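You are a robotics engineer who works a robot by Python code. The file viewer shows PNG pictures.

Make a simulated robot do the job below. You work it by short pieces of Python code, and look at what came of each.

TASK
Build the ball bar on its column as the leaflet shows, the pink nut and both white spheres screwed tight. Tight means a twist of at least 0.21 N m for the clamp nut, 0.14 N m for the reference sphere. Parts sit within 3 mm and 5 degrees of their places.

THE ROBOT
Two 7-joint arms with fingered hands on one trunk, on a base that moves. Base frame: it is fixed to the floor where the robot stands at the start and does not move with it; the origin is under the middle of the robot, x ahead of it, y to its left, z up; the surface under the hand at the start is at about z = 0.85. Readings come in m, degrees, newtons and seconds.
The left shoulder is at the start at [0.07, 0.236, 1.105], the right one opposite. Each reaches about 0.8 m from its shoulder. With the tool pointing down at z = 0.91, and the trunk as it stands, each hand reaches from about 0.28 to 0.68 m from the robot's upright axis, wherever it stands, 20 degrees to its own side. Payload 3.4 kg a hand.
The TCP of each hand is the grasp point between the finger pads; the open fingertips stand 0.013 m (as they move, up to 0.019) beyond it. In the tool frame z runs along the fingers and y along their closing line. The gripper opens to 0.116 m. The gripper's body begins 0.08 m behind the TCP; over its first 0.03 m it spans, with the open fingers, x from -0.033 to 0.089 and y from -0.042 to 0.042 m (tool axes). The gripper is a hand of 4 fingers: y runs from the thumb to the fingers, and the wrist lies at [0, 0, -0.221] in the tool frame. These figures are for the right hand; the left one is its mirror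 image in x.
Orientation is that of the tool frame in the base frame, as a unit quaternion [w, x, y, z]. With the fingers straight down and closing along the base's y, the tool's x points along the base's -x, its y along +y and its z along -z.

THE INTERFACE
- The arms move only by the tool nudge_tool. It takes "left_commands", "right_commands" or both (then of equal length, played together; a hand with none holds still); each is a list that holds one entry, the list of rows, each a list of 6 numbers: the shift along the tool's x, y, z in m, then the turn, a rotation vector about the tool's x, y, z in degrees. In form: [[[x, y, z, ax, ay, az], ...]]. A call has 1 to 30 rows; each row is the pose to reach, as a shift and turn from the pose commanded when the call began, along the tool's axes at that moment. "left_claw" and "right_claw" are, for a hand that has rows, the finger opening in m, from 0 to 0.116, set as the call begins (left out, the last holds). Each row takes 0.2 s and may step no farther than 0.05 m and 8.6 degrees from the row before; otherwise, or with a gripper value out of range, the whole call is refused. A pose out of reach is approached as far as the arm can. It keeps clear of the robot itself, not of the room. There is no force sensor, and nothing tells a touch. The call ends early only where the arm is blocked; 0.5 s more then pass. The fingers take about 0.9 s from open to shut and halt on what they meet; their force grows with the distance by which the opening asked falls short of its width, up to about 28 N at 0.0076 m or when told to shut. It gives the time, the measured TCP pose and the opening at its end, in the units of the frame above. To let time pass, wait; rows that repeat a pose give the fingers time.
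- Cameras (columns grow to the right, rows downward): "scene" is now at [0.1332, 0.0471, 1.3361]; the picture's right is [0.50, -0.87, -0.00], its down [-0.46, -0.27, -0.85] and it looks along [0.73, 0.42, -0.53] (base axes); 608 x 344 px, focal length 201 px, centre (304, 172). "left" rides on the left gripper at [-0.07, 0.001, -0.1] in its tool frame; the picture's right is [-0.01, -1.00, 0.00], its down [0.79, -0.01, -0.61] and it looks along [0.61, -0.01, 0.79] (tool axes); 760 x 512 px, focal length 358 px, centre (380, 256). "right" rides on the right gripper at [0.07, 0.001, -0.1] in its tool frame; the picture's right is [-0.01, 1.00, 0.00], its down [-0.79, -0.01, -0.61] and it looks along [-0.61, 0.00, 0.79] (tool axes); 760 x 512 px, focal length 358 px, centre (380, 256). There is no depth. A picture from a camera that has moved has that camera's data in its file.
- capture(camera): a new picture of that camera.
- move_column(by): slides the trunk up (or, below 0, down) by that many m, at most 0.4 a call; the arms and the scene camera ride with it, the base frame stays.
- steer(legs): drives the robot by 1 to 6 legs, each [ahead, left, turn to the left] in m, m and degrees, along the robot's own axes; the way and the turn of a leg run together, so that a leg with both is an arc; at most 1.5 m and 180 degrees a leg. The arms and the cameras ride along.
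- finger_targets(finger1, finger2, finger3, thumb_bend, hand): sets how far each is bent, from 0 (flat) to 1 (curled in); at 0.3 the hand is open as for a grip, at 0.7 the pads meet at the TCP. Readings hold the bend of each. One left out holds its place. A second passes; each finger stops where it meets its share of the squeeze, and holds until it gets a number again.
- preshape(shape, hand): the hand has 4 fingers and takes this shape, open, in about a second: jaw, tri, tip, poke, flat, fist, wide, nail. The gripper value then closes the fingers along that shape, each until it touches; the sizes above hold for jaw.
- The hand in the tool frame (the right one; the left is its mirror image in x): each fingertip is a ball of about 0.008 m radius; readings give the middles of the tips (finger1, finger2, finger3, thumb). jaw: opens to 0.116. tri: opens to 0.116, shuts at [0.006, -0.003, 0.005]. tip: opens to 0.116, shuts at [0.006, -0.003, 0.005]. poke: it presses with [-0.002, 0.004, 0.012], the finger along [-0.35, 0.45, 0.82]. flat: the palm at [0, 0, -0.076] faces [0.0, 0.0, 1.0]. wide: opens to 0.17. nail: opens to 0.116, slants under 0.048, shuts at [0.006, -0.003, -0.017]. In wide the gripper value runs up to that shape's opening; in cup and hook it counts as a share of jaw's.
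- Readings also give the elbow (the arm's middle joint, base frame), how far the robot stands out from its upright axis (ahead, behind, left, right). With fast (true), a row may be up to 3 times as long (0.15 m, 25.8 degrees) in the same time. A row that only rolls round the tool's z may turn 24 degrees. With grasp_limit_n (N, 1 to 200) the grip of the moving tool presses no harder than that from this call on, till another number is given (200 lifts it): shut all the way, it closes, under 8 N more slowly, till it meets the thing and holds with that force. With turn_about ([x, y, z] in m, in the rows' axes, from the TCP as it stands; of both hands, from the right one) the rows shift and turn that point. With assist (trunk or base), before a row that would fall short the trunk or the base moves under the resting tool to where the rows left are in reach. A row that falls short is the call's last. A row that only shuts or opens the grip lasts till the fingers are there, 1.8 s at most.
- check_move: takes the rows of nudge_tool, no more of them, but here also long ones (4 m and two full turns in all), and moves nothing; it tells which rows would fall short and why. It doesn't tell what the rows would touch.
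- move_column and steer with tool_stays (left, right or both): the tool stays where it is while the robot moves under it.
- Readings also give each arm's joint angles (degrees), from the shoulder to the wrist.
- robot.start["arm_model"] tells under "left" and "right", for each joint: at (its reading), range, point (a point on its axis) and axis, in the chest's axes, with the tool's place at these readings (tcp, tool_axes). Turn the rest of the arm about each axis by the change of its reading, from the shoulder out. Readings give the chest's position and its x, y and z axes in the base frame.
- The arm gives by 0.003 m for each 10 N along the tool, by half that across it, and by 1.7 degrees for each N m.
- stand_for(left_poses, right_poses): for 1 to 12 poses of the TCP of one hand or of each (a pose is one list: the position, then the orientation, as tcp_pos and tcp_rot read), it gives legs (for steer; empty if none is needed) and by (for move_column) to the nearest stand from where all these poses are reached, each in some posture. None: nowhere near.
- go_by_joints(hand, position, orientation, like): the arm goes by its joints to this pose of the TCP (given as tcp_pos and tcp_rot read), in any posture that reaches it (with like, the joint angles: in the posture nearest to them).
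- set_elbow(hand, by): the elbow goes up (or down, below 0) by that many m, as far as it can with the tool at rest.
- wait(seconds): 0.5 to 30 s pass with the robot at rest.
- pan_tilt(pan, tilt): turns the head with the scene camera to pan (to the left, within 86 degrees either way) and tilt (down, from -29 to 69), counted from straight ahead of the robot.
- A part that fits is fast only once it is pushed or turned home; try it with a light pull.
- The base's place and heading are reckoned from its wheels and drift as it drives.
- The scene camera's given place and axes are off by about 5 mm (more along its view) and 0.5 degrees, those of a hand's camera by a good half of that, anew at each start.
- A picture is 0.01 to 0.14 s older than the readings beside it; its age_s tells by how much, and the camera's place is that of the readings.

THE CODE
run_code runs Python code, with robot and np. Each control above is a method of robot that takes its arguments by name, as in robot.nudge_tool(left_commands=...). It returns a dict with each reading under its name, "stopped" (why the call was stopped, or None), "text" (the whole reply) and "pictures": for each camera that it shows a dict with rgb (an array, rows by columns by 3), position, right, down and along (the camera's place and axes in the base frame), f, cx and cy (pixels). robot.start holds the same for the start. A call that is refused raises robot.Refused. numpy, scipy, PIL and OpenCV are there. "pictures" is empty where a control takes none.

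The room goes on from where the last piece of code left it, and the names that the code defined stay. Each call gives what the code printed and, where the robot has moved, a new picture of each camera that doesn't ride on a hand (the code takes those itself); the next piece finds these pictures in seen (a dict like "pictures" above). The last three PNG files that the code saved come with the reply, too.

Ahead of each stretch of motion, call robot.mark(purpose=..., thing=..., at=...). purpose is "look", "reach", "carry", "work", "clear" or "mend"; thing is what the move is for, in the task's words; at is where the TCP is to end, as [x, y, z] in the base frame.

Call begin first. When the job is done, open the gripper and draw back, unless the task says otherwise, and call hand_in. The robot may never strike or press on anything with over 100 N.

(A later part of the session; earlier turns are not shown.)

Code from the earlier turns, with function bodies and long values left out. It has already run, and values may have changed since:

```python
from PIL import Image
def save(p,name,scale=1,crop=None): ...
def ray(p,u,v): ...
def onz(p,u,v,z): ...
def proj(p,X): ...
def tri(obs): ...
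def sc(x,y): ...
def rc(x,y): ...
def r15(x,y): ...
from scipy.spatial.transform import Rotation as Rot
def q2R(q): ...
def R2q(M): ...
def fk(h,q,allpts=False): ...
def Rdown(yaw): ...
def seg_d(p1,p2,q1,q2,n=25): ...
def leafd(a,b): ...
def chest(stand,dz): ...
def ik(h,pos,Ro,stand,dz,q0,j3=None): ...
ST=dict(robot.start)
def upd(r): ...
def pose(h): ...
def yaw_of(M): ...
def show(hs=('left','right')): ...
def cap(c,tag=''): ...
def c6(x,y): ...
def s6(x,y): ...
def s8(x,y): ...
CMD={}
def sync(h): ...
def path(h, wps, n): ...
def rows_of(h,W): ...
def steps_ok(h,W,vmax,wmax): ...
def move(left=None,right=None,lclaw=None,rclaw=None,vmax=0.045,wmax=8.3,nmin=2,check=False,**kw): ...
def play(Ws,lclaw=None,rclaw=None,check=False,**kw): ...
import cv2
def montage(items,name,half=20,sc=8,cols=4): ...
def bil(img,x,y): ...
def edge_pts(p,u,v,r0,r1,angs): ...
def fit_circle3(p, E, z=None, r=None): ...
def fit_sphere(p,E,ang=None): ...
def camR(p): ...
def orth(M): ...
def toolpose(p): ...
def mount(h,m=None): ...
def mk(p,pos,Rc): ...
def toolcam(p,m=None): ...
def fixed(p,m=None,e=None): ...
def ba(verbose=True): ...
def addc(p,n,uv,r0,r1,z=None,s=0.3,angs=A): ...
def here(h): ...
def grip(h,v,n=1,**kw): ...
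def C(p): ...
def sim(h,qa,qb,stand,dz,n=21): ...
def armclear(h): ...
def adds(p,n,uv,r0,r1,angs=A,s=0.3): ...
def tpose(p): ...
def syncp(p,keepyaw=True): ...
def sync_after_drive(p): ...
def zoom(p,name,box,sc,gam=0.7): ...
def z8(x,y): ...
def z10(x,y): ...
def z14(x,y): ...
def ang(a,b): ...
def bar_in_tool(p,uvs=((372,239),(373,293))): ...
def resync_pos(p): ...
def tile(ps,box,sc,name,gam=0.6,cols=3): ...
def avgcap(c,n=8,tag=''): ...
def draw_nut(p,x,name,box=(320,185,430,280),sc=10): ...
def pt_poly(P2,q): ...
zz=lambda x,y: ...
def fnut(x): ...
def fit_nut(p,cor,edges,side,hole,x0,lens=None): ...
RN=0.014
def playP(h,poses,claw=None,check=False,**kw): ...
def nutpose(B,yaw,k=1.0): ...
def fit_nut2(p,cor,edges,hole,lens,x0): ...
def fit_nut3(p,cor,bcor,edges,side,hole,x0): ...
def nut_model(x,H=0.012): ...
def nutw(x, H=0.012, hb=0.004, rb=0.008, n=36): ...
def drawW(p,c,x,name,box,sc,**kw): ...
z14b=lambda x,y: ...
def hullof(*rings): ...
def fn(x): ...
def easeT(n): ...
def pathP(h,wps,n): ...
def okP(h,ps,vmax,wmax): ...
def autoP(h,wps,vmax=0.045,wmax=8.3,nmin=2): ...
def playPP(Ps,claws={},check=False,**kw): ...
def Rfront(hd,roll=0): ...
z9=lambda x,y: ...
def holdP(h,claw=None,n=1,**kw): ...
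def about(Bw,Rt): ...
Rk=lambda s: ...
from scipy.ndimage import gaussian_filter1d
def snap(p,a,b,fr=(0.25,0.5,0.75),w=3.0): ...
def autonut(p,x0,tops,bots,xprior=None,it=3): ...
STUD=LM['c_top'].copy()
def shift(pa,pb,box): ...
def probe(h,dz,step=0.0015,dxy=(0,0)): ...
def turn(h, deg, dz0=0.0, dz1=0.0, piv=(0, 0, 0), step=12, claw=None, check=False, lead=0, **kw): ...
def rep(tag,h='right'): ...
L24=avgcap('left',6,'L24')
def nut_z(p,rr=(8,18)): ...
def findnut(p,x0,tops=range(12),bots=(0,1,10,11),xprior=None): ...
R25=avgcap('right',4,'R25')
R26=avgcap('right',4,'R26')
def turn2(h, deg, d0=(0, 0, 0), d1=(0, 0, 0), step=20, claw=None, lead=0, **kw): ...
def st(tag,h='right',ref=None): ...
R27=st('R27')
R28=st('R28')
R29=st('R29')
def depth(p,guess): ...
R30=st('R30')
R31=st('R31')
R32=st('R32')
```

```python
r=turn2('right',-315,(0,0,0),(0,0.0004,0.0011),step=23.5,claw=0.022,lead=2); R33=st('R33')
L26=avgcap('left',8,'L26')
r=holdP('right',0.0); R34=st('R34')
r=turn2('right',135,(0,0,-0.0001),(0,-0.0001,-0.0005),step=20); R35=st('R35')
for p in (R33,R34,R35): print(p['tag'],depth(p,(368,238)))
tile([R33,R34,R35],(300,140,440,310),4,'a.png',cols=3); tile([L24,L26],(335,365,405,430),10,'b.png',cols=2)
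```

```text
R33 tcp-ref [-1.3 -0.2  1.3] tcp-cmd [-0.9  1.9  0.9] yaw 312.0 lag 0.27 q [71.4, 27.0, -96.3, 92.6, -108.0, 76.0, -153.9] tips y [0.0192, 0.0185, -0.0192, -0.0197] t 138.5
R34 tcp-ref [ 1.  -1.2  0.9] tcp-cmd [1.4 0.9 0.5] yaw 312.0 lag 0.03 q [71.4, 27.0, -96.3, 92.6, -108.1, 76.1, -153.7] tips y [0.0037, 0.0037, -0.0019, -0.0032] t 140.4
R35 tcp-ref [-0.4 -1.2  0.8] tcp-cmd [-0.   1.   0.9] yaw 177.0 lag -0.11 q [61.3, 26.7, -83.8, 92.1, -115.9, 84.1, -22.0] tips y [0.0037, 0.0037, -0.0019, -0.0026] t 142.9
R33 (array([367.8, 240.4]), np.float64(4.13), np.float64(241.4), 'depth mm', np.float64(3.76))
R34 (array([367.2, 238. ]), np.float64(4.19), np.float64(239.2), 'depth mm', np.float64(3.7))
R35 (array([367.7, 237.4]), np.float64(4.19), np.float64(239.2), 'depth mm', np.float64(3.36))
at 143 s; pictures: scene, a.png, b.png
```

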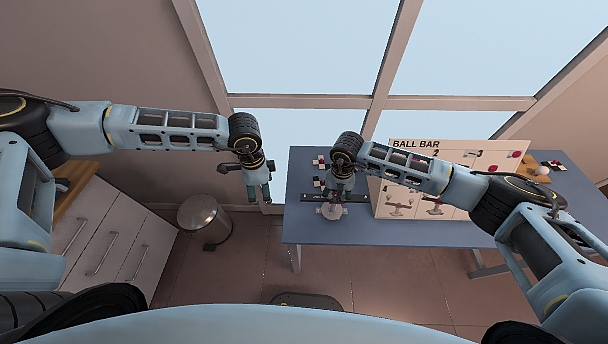

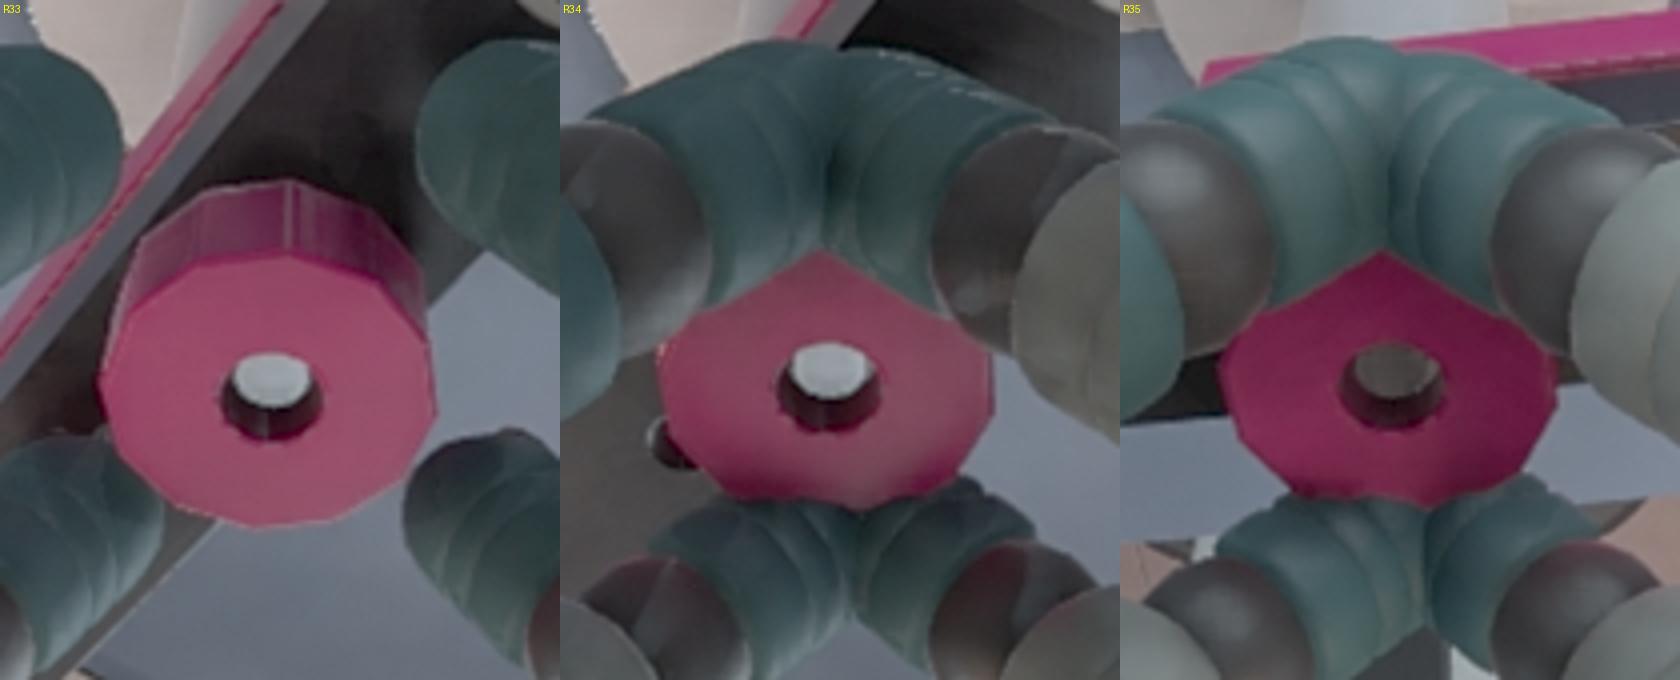

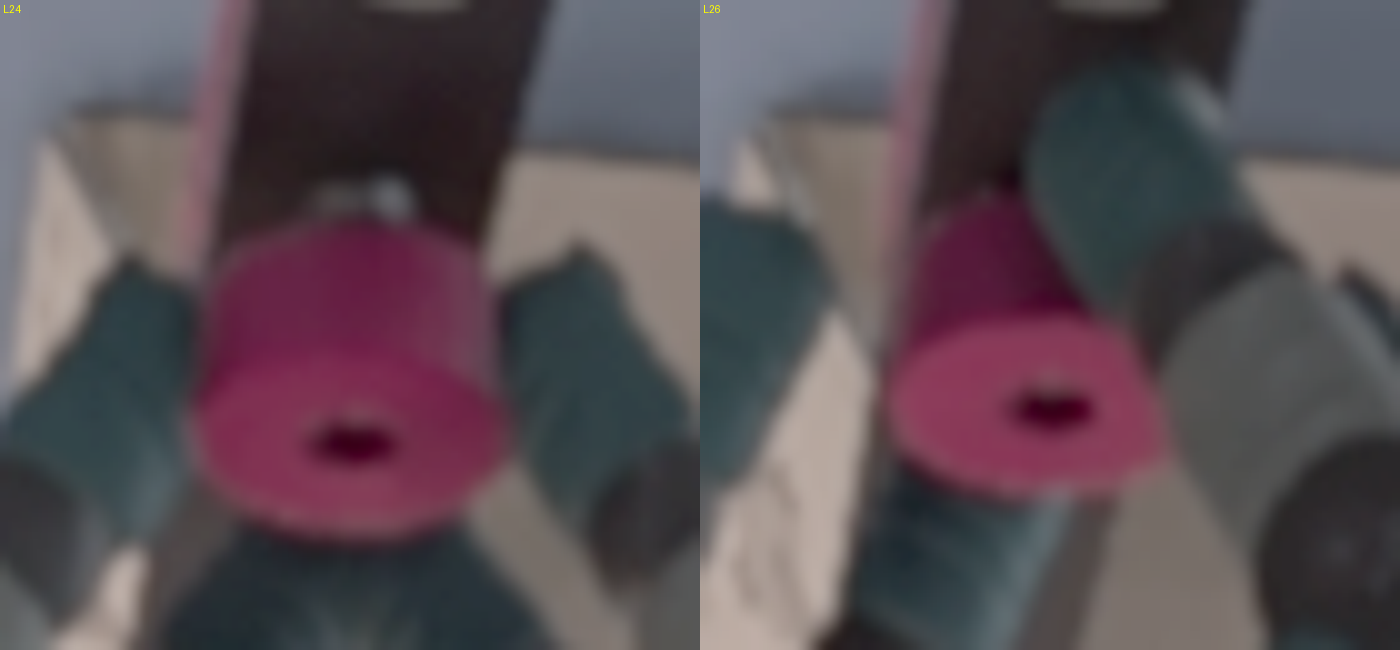

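```python
r=turn2('right',165,(0,0,0),(0,-0.0002,-0.0005),step=20); R36=st('R36'); print(depth(R36,(368,238)))
tile([R35,R36],(300,140,440,310),6,'a.png',cols=2)
```

```text
R36 tcp-ref [-0.1  2.1  2.1] tcp-cmd [0.3 4.6 2.7] yaw 12.0 lag 0.23 q [42.0, 20.4, -59.4, 92.0, -134.6, 98.2, 133.1] tips y [0.0007, 0.006, 0.0018, -0.0046] t 145.7
(array([368.7, 242.6]), np.float64(4.02), np.float64(239.9), 'depth mm', np.float64(5.88))
at 146 s; pictures: scene, a.png
```

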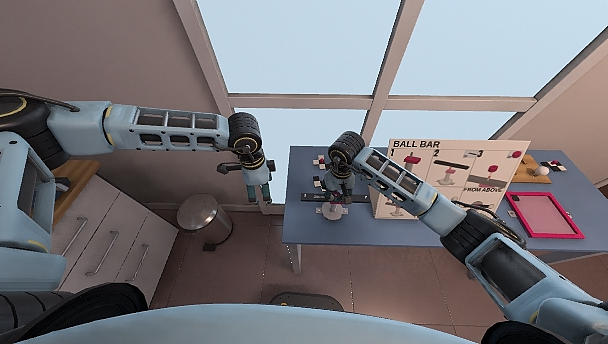

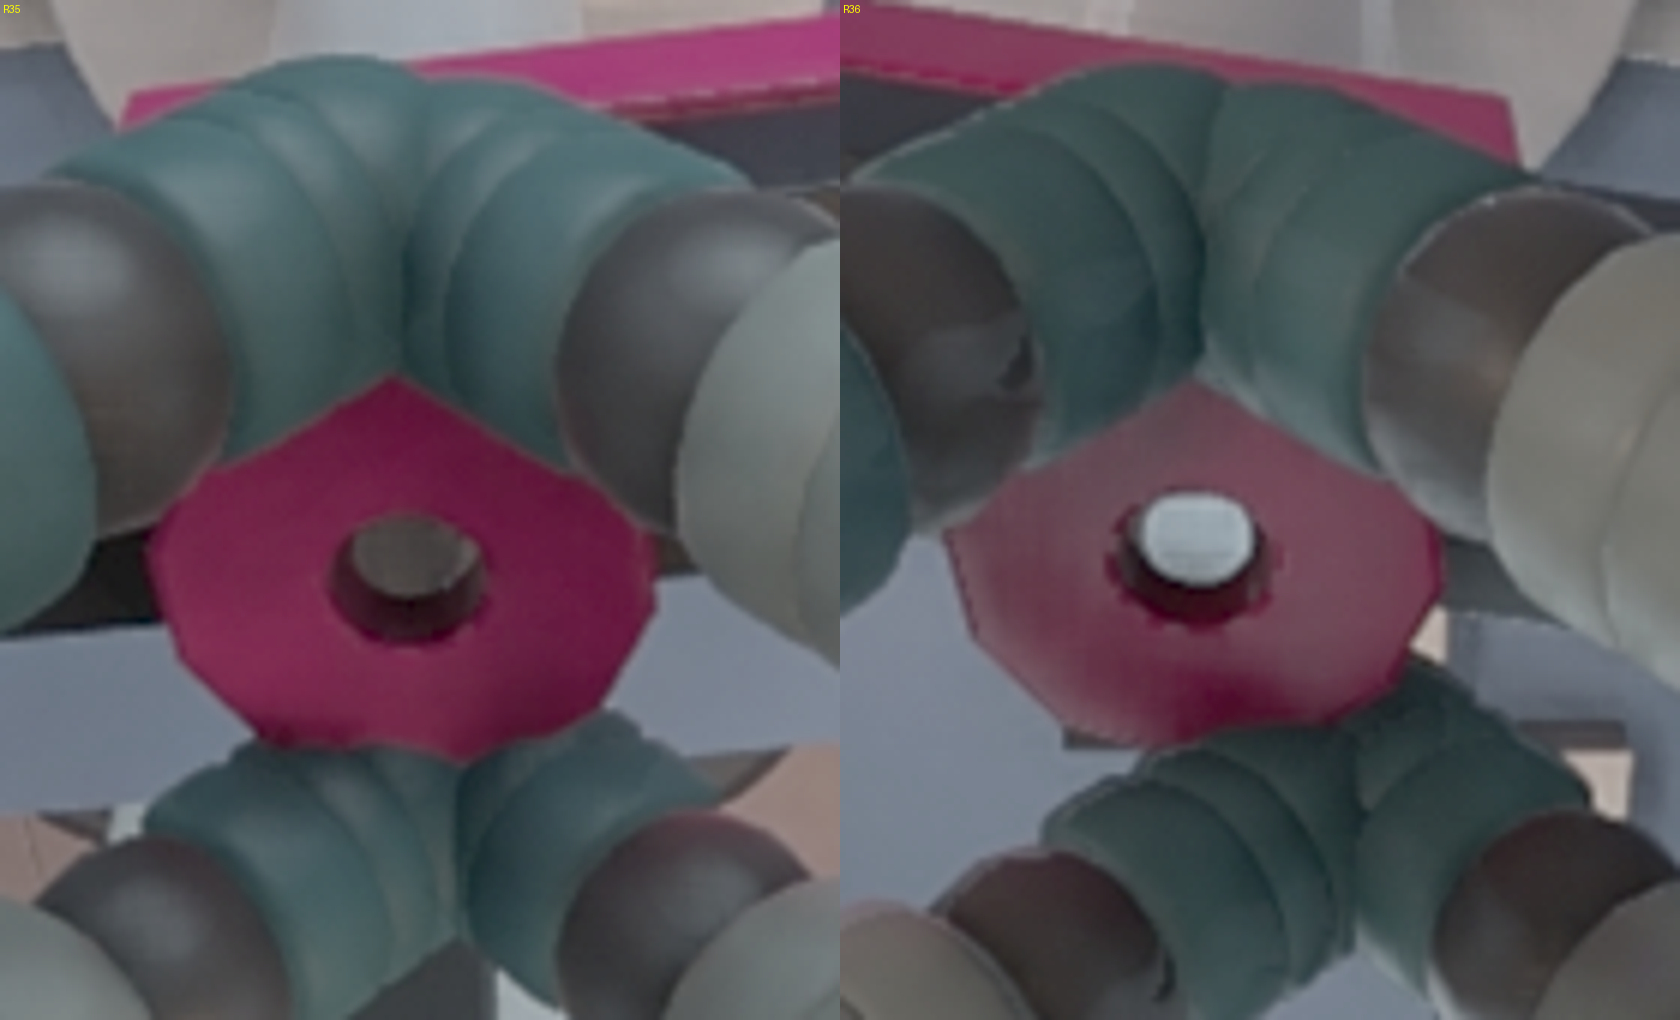

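```python
def relpose(pa,pb,zpl=0.853,maskf=None):
    # small motion of a hand camera between two pictures from tracked still features: returns shift (mm) and turn (deg) in the base frame
    ga=cv2.cvtColor(pa['rgb'],cv2.COLOR_RGB2GRAY); gb=cv2.cvtColor(pb['rgb'],cv2.COLOR_RGB2GRAY)
    m=np.full(ga.shape,255,np.uint8)
    for p in (pa,pb):
        a=p['rgb'].astype(int); fing=((a[...,1]-a[...,0])>6)&(a[...,2]-a[...,1]<8); m[cv2.dilate(fing.astype(np.uint8),np.ones((25,25)))>0]=0
    m[440:]=0; m[140:,150:650]=0
    f0=cv2.goodFeaturesToTrack(ga,200,0.01,6,mask=m)
    f1,s_,_=cv2.calcOpticalFlowPyrLK(ga,gb,f0,None,winSize=(15,15),maxLevel=3); k=s_[:,0]==1
    return f0[k,0]+0.5,f1[k,0]+0.5
r=holdP('right',0.037); R37=st('R37'); print(depth(R37,(368,236)))
print(yaw_of(toolpose(R36)[1])-yaw_of(toolpose(R37)[1]))
x37=findnut(R37,[0,0,-2.5]); draw_nut(R37,x37,'b.png',(300,170,440,300),8); tp,Rt=tpose(R37); print(tp+Rt@(x37[:3]/1000)); save(R37,'r.png',1.5)
```

```text
R37 tcp-ref [-0.6 -0.4  1.2] tcp-cmd [-0.2  2.   1.8] yaw 12.0 lag 0.02 q [41.8, 20.7, -59.4, 92.2, -134.7, 98.0, 133.2] tips y [0.027, 0.0272, -0.0271, -0.0254] t 147.2
(array([367. , 237.3]), np.float64(3.95), np.float64(239.4), 'depth mm', np.float64(3.18))
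0.20896611148623379
[ 0.44 -0.59 -1.13 -0.89  1.62  5.83] 48.0 [0.2 0.1 0.3 0.6 0.5 1.4]
[0.527  0.7769 0.9789]
at 147 s; pictures: scene, b.png, r.png
```

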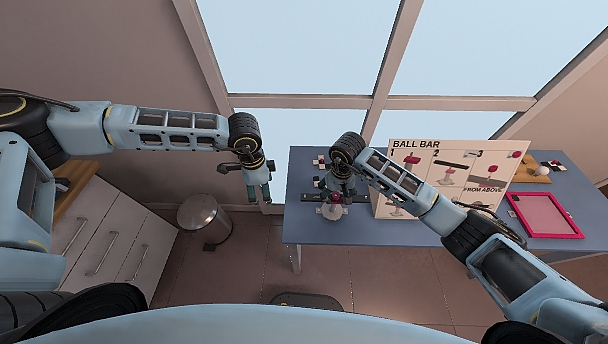

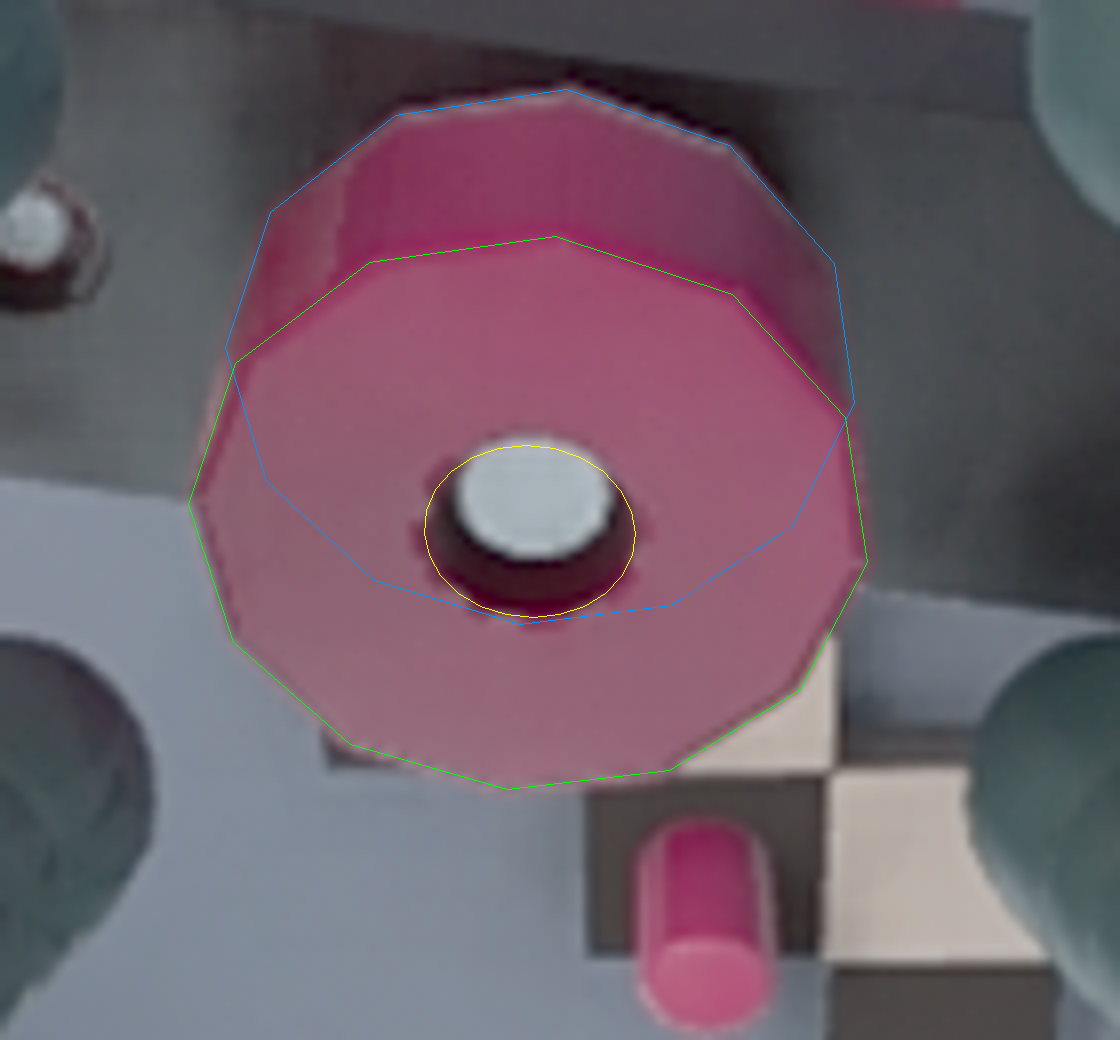

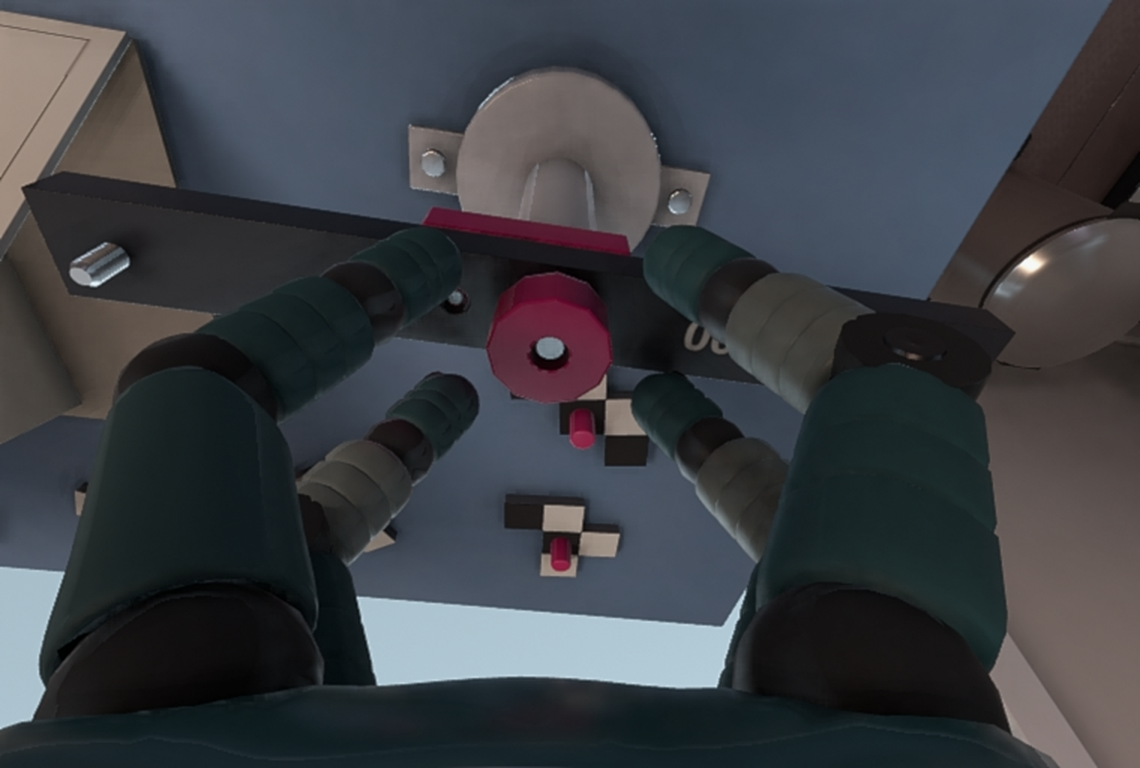

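```python
c=CMD['right']; off=np.array([0.0,0.0016,0.0008]); Y1=111
ctr=np.array([STUD[0],STUD[1],0.9770])-off
Ps=[]
for s in easeT(14):
    Rt=Rdown(12+(Y1-12)*s); Ps.append((c['p']+(ctr-c['p'])*s+Rt[:,0]*0.019*s,Rt))
r=playPP({'right':Ps}); R38=st('R38')
x38=findnut(R38,[-19,0,-2],tops=(0,1,4,5,6,7,10,11)); draw_nut(R38,x38,'b.png',(290,200,450,340),7); save(R38,'r.png',1.5)
```

```text
R38 tcp-ref [  5.9 -17.4   0.2] tcp-cmd [-0.9  2.   0.6] yaw 111.0 lag -0.03 q [54.3, 27.6, -74.4, 91.8, -121.4, 88.6, 38.8] tips y [0.0262, 0.0272, -0.0271, -0.0254] t 150.5
[-16.58   1.17  -2.96   0.47   0.19  15.66] 16.7 [0.2 0.1 0.3 0.7 0.5 1.6]
at 151 s; pictures: scene, b.png, r.png
```

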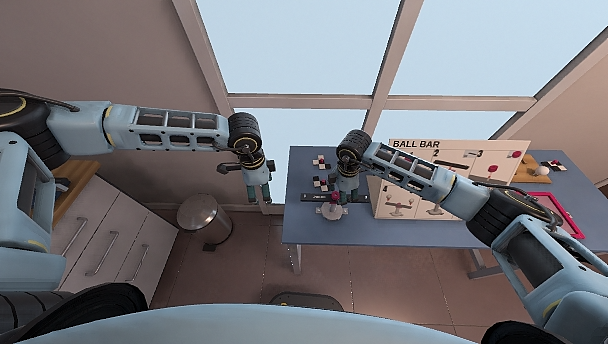

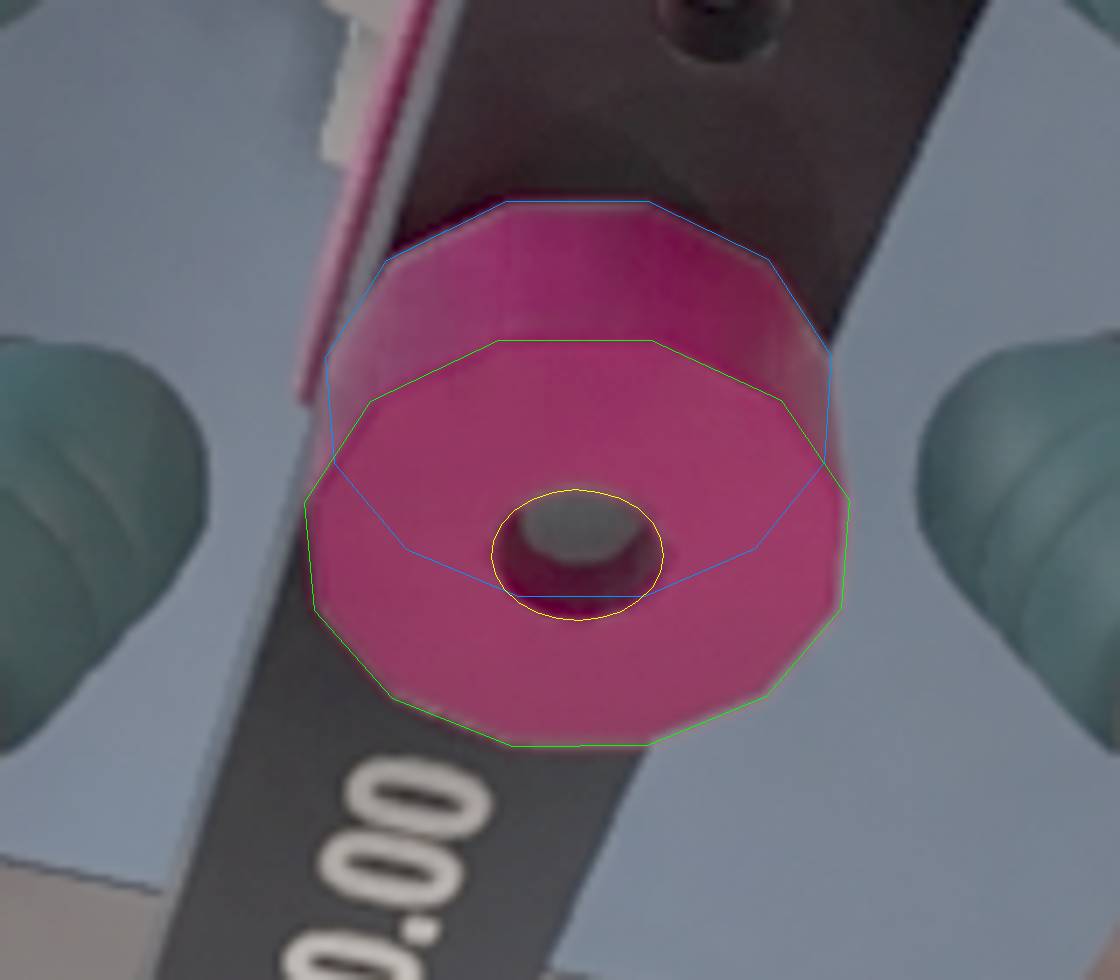

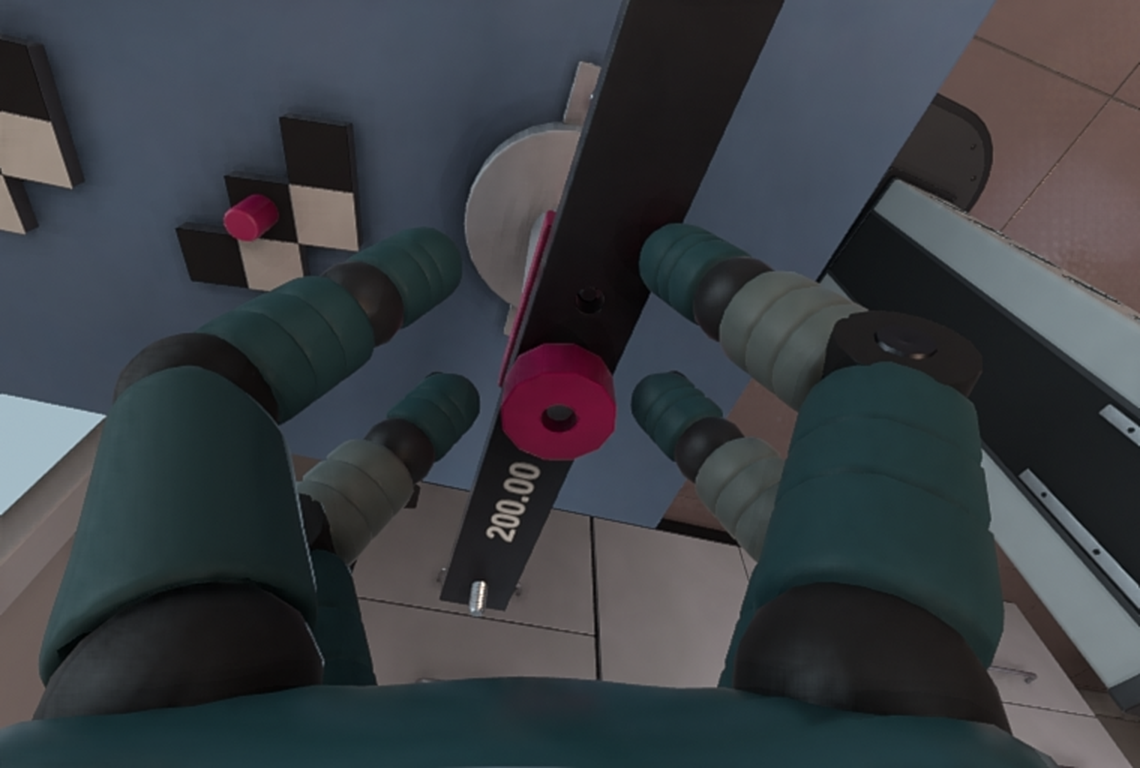

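```python
c=CMD['right']; r=playPP({'right':[(c['p']+c['R']@[0.0016,0.0009,0],c['R'])]})
r=holdP('right',0.0); R39=st('R39')
PIV=(-0.019,0.0,0.0)
r=turn('right',20,0,0,PIV,step=5); R40=st('R40')
T_=(0,1,4,5,6,7,10,11)
def spin(p): 
    x=findnut(p,[-18.8,0,-2.3],tops=T_); w=(yaw_of(toolpose(p)[1])-x[5])%30; print(p['tag'],'spin in hand %.1f, in room %.1f (mod 30)'%(x[5]%30,w)); return x
xs=[spin(p) for p in (R38,R39,R40)]
tile([R39,R40],(290,200,450,340),5,'a.png',cols=2)
```

```text
R39 tcp-ref [  7.3 -18.6  -0.5] tcp-cmd [ 0.7  2.5 -0.1] yaw 111.0 lag 0.04 q [54.2, 27.9, -74.4, 91.9, -121.4, 88.6, 38.6] tips y [0.0046, 0.0185, -0.0178, -0.0026] t 156.2
R40 tcp-ref [ -0.8 -25.2  -0.7] tcp-cmd [-0.9 -2.8 -0.3] yaw 91.0 lag -0.16 q [51.6, 28.6, -71.8, 94.0, -123.4, 90.4, 58.6] tips y [0.0046, 0.0166, -0.0165, -0.0026] t 158.0
[-16.58   1.18  -2.97   0.55   0.2   15.74] 16.8 [0.2 0.1 0.3 0.7 0.5 1.6]
R38 spin in hand 15.7, in room 5.2 (mod 30)
[-17.92   0.56  -3.76   1.24   0.28 -14.06] 35.9 [0.4 0.1 0.5 0.7 0.5 2. ]
R39 spin in hand 15.9, in room 5.1 (mod 30)
[-21.86   0.13   3.98   9.91  -7.81   0.88] 88.0 [0.6 0.1 0.7 1.  0.7 2.5]
R40 spin in hand 0.9, in room 30.0 (mod 30)
at 158 s; pictures: scene, a.png
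```

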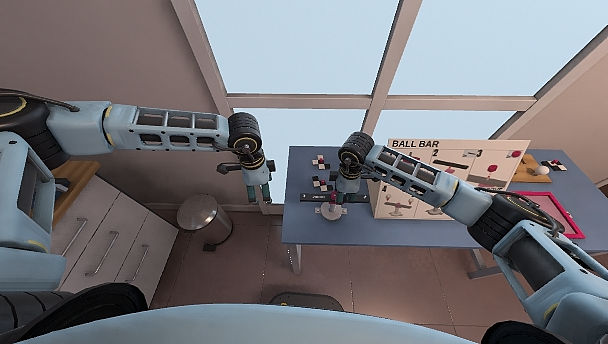

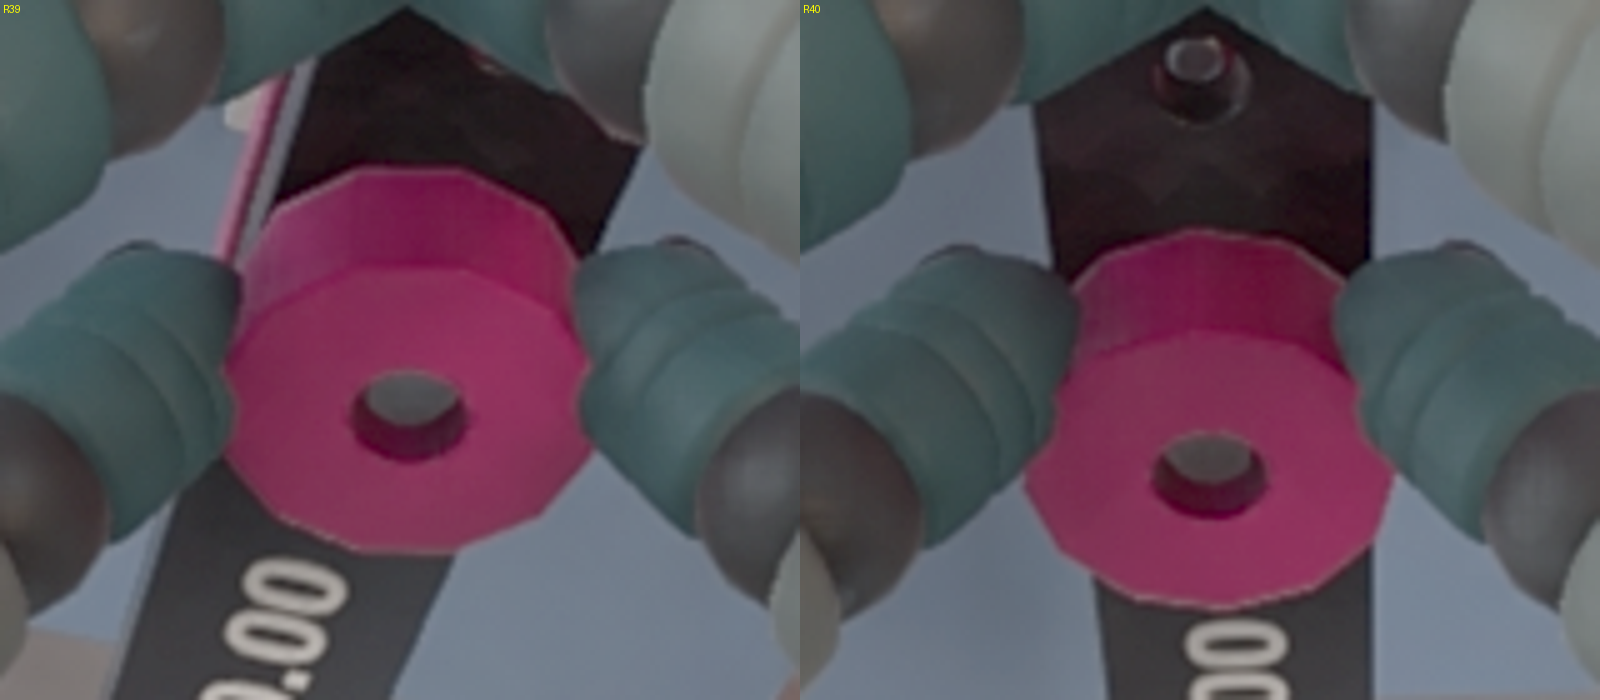

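```python
x40=findnut(R40,[-24.5,0.6,-3],tops=(0,3,4,5,6,7,8,11)); print('in room',(yaw_of(toolpose(R40)[1])-x40[5])%30); draw_nut(R40,x40,'a.png',(290,210,450,350),7)
for p in (R35,R36,R37,R38,R39,R40):
    tp,Rt=toolpose(p); print(p['tag'],(tp-STUD)*1000,np.degrees(Rt[:2,2]),yaw_of(Rt))
print(ST['right_fingertips'],ST['right_bend'],ST['chest position'],ST['trunk travel left (down, up)'])
```

```text
[-24.15   0.95  -3.32   0.91  -0.48  -3.04] 25.8 [0.3 0.1 0.4 1.1 0.4 1.9]
in room 3.873611225778859
R35 [-0.4193 -1.2178  0.8428] [-0.1268 -0.0782] 176.8871662586983
R36 [-0.1009  2.145   2.1025] [ 0.0192 -0.2184] 12.229279150675051
R37 [-0.6469 -0.4237  1.1922] [ 0.166  -0.2107] 12.020313039188817
R38 [  5.8983 -17.3511   0.2453] [-0.0013 -0.1275] 110.9671304336968
R39 [  7.2587 -18.6286  -0.4955] [ 0.002  -0.1978] 111.04140754409451
R40 [ -0.8139 -25.2209  -0.6516] [-0.0872 -0.3609] 90.83852450499157
[[0.0189, 0.0046, 0.0029], [-0.019, 0.0166, 0.0036], [-0.0186, -0.0165, 0.0034], [0.0176, -0.0026, 0.0017]] [0.71, 0.64, 0.65, 0.74] [0.0841, 0.8489, 1.3653] [-0.872, 0.068]
at 158 s; pictures: a.png
```

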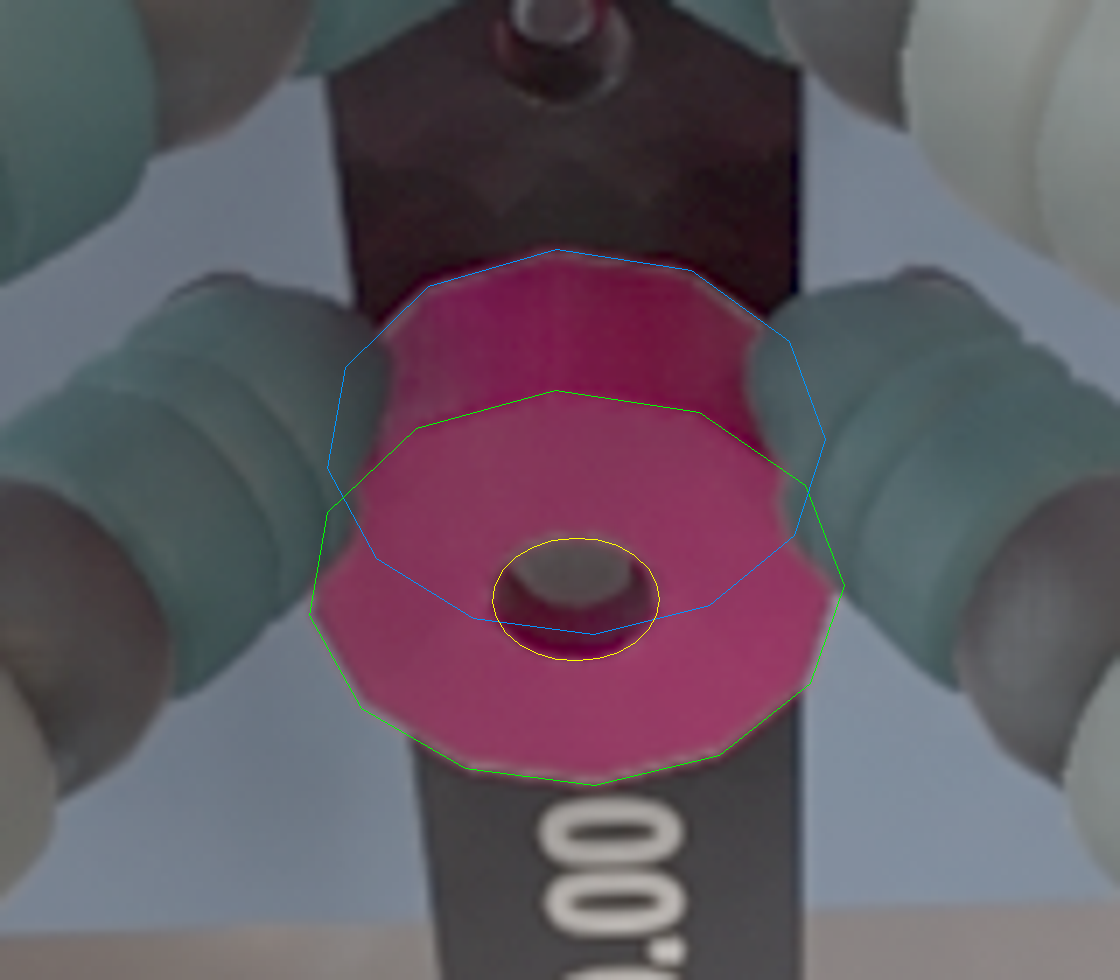

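```python
import inspect
show()
p=st('now'); Image.fromarray(p['rgb']).save('a.png')
s=avgcap('scene',4); Image.fromarray(s['rgb']).resize((1216,688),Image.BICUBIC).save('b.png')
l=avgcap('left',4); Image.fromarray(l['rgb']).save('c.png')
print(ST['right_fingertips'],ST['right_bend'],ST['right_finger_gap'])
print(robot.start['text'][:3000])
```

```text
left [0.4937 0.9972 1.0453] yaw 99.8 z [-0.0013 -0.0015 -1.    ] gap 0.0594 q [94.7, 44.4, -113.2, 113.8, -95.0, 70.3, 79.9] elb [0.3662, 1.2584, 1.372]
right [0.5273 0.752  0.9764] yaw 90.8 z [-0.0014 -0.0071 -1.    ] gap 0.0076 q [51.6, 28.6, -71.8, 94.0, -123.4, 90.4, 58.6] elb [0.3505, 0.506, 1.2171]
base [0.0769, 0.8495, -0.3] chest [0.0841, 0.8489, 1.3653] t 158.0
now tcp-ref [ -0.8 -25.2  -0.7] tcp-cmd [-0.9 -2.8 -0.3] yaw 91.0 lag -0.19 q [51.6, 28.6, -71.8, 94.0, -123.4, 90.4, 58.6] tips y [0.0046, 0.0166, -0.0165, -0.0026] t 158.0
[[0.0189, 0.0046, 0.0029], [-0.019, 0.0166, 0.0036], [-0.0186, -0.0165, 0.0034], [0.0176, -0.0026, 0.0017]] [0.71, 0.64, 0.65, 0.74] 0.0076
clock: 0.0
left_tcp_pos: [0.3627, 0.2627, 1.2511]
left_tcp_rot: [0.001, -0.001, 1.0, 0.0]
left_finger_gap: 0.1157
left_shape: jaw
left_bend: [0.3, 0.3, 0.3, 0.3]
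left_fingertips: [[-0.0193, 0.0665, 0.0049], [0.0192, 0.0665, 0.0045], [0.0197, -0.0664, 0.0043], [-0.0183, -0.0659, 0.0047]]
left_joint angles: [-5.8, 144.6, 39.7, 83.3, -33.4, 112.5, -60.8]
left_elbow: [0.1149, 0.38, 1.3363]
right_tcp_pos: [0.4686, -0.0752, 1.246]
right_tcp_rot: [0.0, 0.001, 1.0, 0.0]
right_finger_gap: 0.116
right_shape: jaw
right_bend: [0.3, 0.3, 0.3, 0.3]
right_fingertips: [[0.0191, 0.0664, 0.0049], [-0.0183, 0.0662, 0.0053], [-0.0194, -0.0665, 0.0043], [0.0196, -0.0657, 0.0052]]
right_joint angles: [143.9, 2.0, -120.8, 41.1, -35.1, 115.1, 126.6]
right_elbow: [0.2439, -0.2209, 1.3164]
trunk travel left (down, up): [-0.611, 0.329]
robot x, y, heading: [-0.0006, -0.0022, -0.2]
stands out: [0.519, 0.263, 0.457, 0.301]
chest position: [0.0025, 0.0018, 1.1047]
chest axes: [[1.0, 0.0, -0.0022], [0.0, 1.0, -0.0008], [0.0022, 0.0008, 1.0]]
head pan, tilt: [29.8, 32.2]
at 161 s; pictures: a.png, b.png, c.png
```

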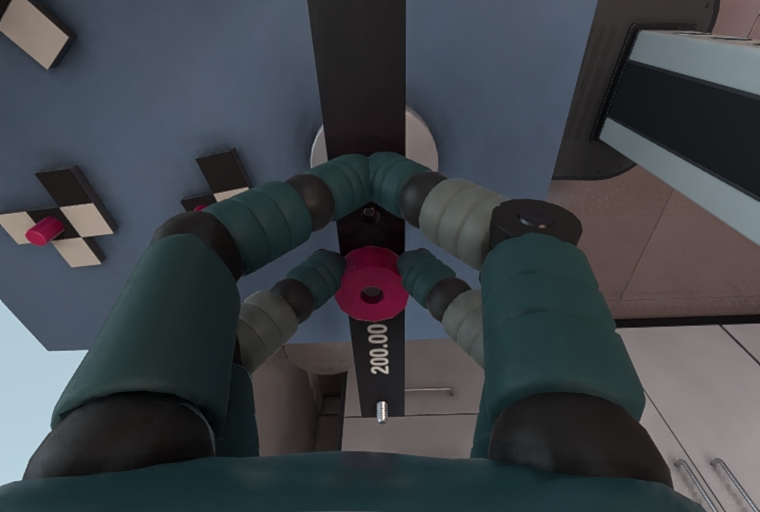

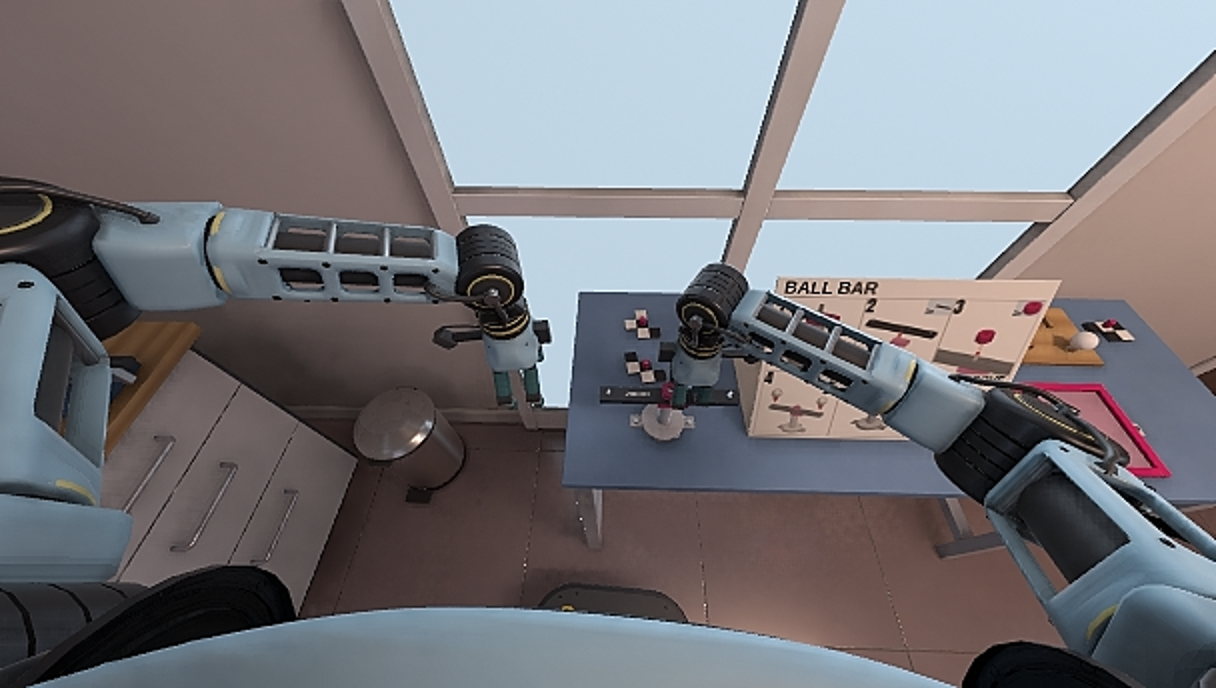

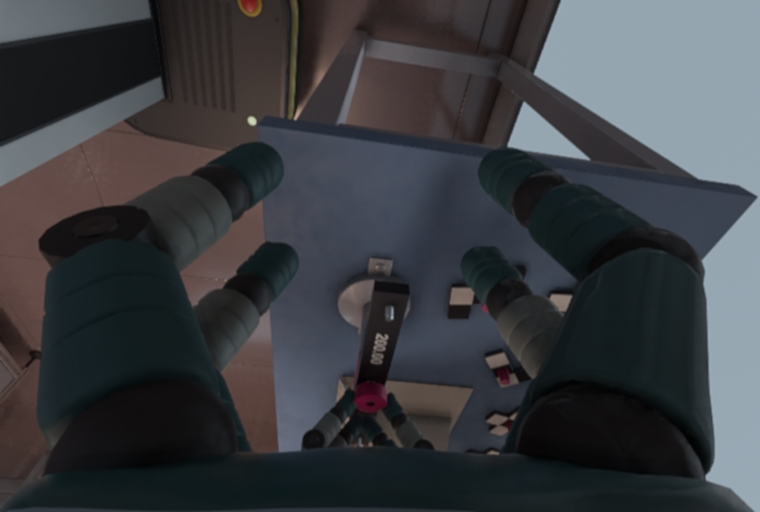

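```python
print(RN)
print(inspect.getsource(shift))
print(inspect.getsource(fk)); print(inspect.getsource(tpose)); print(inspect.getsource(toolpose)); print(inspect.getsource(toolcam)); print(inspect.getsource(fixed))
pN0=p
pN1=st('now2')
print(robot.start['arm_model']['right'])
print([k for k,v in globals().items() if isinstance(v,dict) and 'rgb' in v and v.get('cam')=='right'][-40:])
```

```text
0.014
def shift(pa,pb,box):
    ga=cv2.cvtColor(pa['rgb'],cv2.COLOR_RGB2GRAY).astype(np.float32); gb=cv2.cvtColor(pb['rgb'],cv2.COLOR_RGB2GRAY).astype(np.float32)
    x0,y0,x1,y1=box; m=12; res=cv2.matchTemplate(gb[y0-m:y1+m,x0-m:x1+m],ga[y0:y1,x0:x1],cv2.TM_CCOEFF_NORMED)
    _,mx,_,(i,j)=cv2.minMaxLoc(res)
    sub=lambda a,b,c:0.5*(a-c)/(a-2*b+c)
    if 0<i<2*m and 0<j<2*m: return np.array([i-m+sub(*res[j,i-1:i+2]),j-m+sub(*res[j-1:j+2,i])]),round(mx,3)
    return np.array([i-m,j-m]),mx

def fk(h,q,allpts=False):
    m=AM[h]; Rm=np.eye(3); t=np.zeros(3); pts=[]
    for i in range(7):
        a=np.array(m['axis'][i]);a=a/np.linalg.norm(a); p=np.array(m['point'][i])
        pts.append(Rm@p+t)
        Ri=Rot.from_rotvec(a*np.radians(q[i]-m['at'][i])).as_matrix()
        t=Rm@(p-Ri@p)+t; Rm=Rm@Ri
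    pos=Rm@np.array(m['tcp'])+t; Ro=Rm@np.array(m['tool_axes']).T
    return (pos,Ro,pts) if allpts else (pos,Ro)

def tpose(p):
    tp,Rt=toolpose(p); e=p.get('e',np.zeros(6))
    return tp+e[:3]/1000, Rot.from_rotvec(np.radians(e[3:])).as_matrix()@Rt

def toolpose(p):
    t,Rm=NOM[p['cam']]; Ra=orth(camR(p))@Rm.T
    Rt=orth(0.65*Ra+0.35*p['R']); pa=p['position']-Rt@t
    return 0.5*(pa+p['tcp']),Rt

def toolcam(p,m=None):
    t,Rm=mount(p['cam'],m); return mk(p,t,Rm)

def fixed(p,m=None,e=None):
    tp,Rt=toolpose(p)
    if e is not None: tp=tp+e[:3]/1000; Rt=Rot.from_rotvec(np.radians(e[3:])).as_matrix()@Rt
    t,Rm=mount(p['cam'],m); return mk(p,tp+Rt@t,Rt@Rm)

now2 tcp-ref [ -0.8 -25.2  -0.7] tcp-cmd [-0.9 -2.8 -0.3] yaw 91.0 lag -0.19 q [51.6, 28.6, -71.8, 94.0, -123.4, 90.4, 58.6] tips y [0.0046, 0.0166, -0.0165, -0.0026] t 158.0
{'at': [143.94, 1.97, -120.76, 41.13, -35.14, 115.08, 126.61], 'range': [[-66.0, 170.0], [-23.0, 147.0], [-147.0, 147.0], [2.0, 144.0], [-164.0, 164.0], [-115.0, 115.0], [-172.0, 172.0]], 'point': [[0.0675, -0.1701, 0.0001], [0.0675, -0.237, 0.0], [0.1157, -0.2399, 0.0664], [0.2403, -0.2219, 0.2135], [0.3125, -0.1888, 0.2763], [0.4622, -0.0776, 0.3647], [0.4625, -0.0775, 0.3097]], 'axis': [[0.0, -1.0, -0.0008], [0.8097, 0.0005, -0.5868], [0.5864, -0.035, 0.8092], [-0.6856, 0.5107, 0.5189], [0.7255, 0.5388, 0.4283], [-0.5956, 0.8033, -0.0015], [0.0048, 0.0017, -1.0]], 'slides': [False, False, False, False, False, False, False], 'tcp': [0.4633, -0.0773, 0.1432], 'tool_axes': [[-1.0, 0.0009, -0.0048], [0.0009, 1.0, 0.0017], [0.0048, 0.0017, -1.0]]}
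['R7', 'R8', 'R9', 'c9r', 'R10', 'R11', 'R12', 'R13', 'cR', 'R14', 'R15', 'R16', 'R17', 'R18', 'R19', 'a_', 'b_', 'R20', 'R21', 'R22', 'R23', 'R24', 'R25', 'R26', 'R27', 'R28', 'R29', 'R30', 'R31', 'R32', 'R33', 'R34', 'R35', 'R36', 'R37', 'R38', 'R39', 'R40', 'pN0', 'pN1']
at 163 s; pictures: none, as the robot has not moved
```

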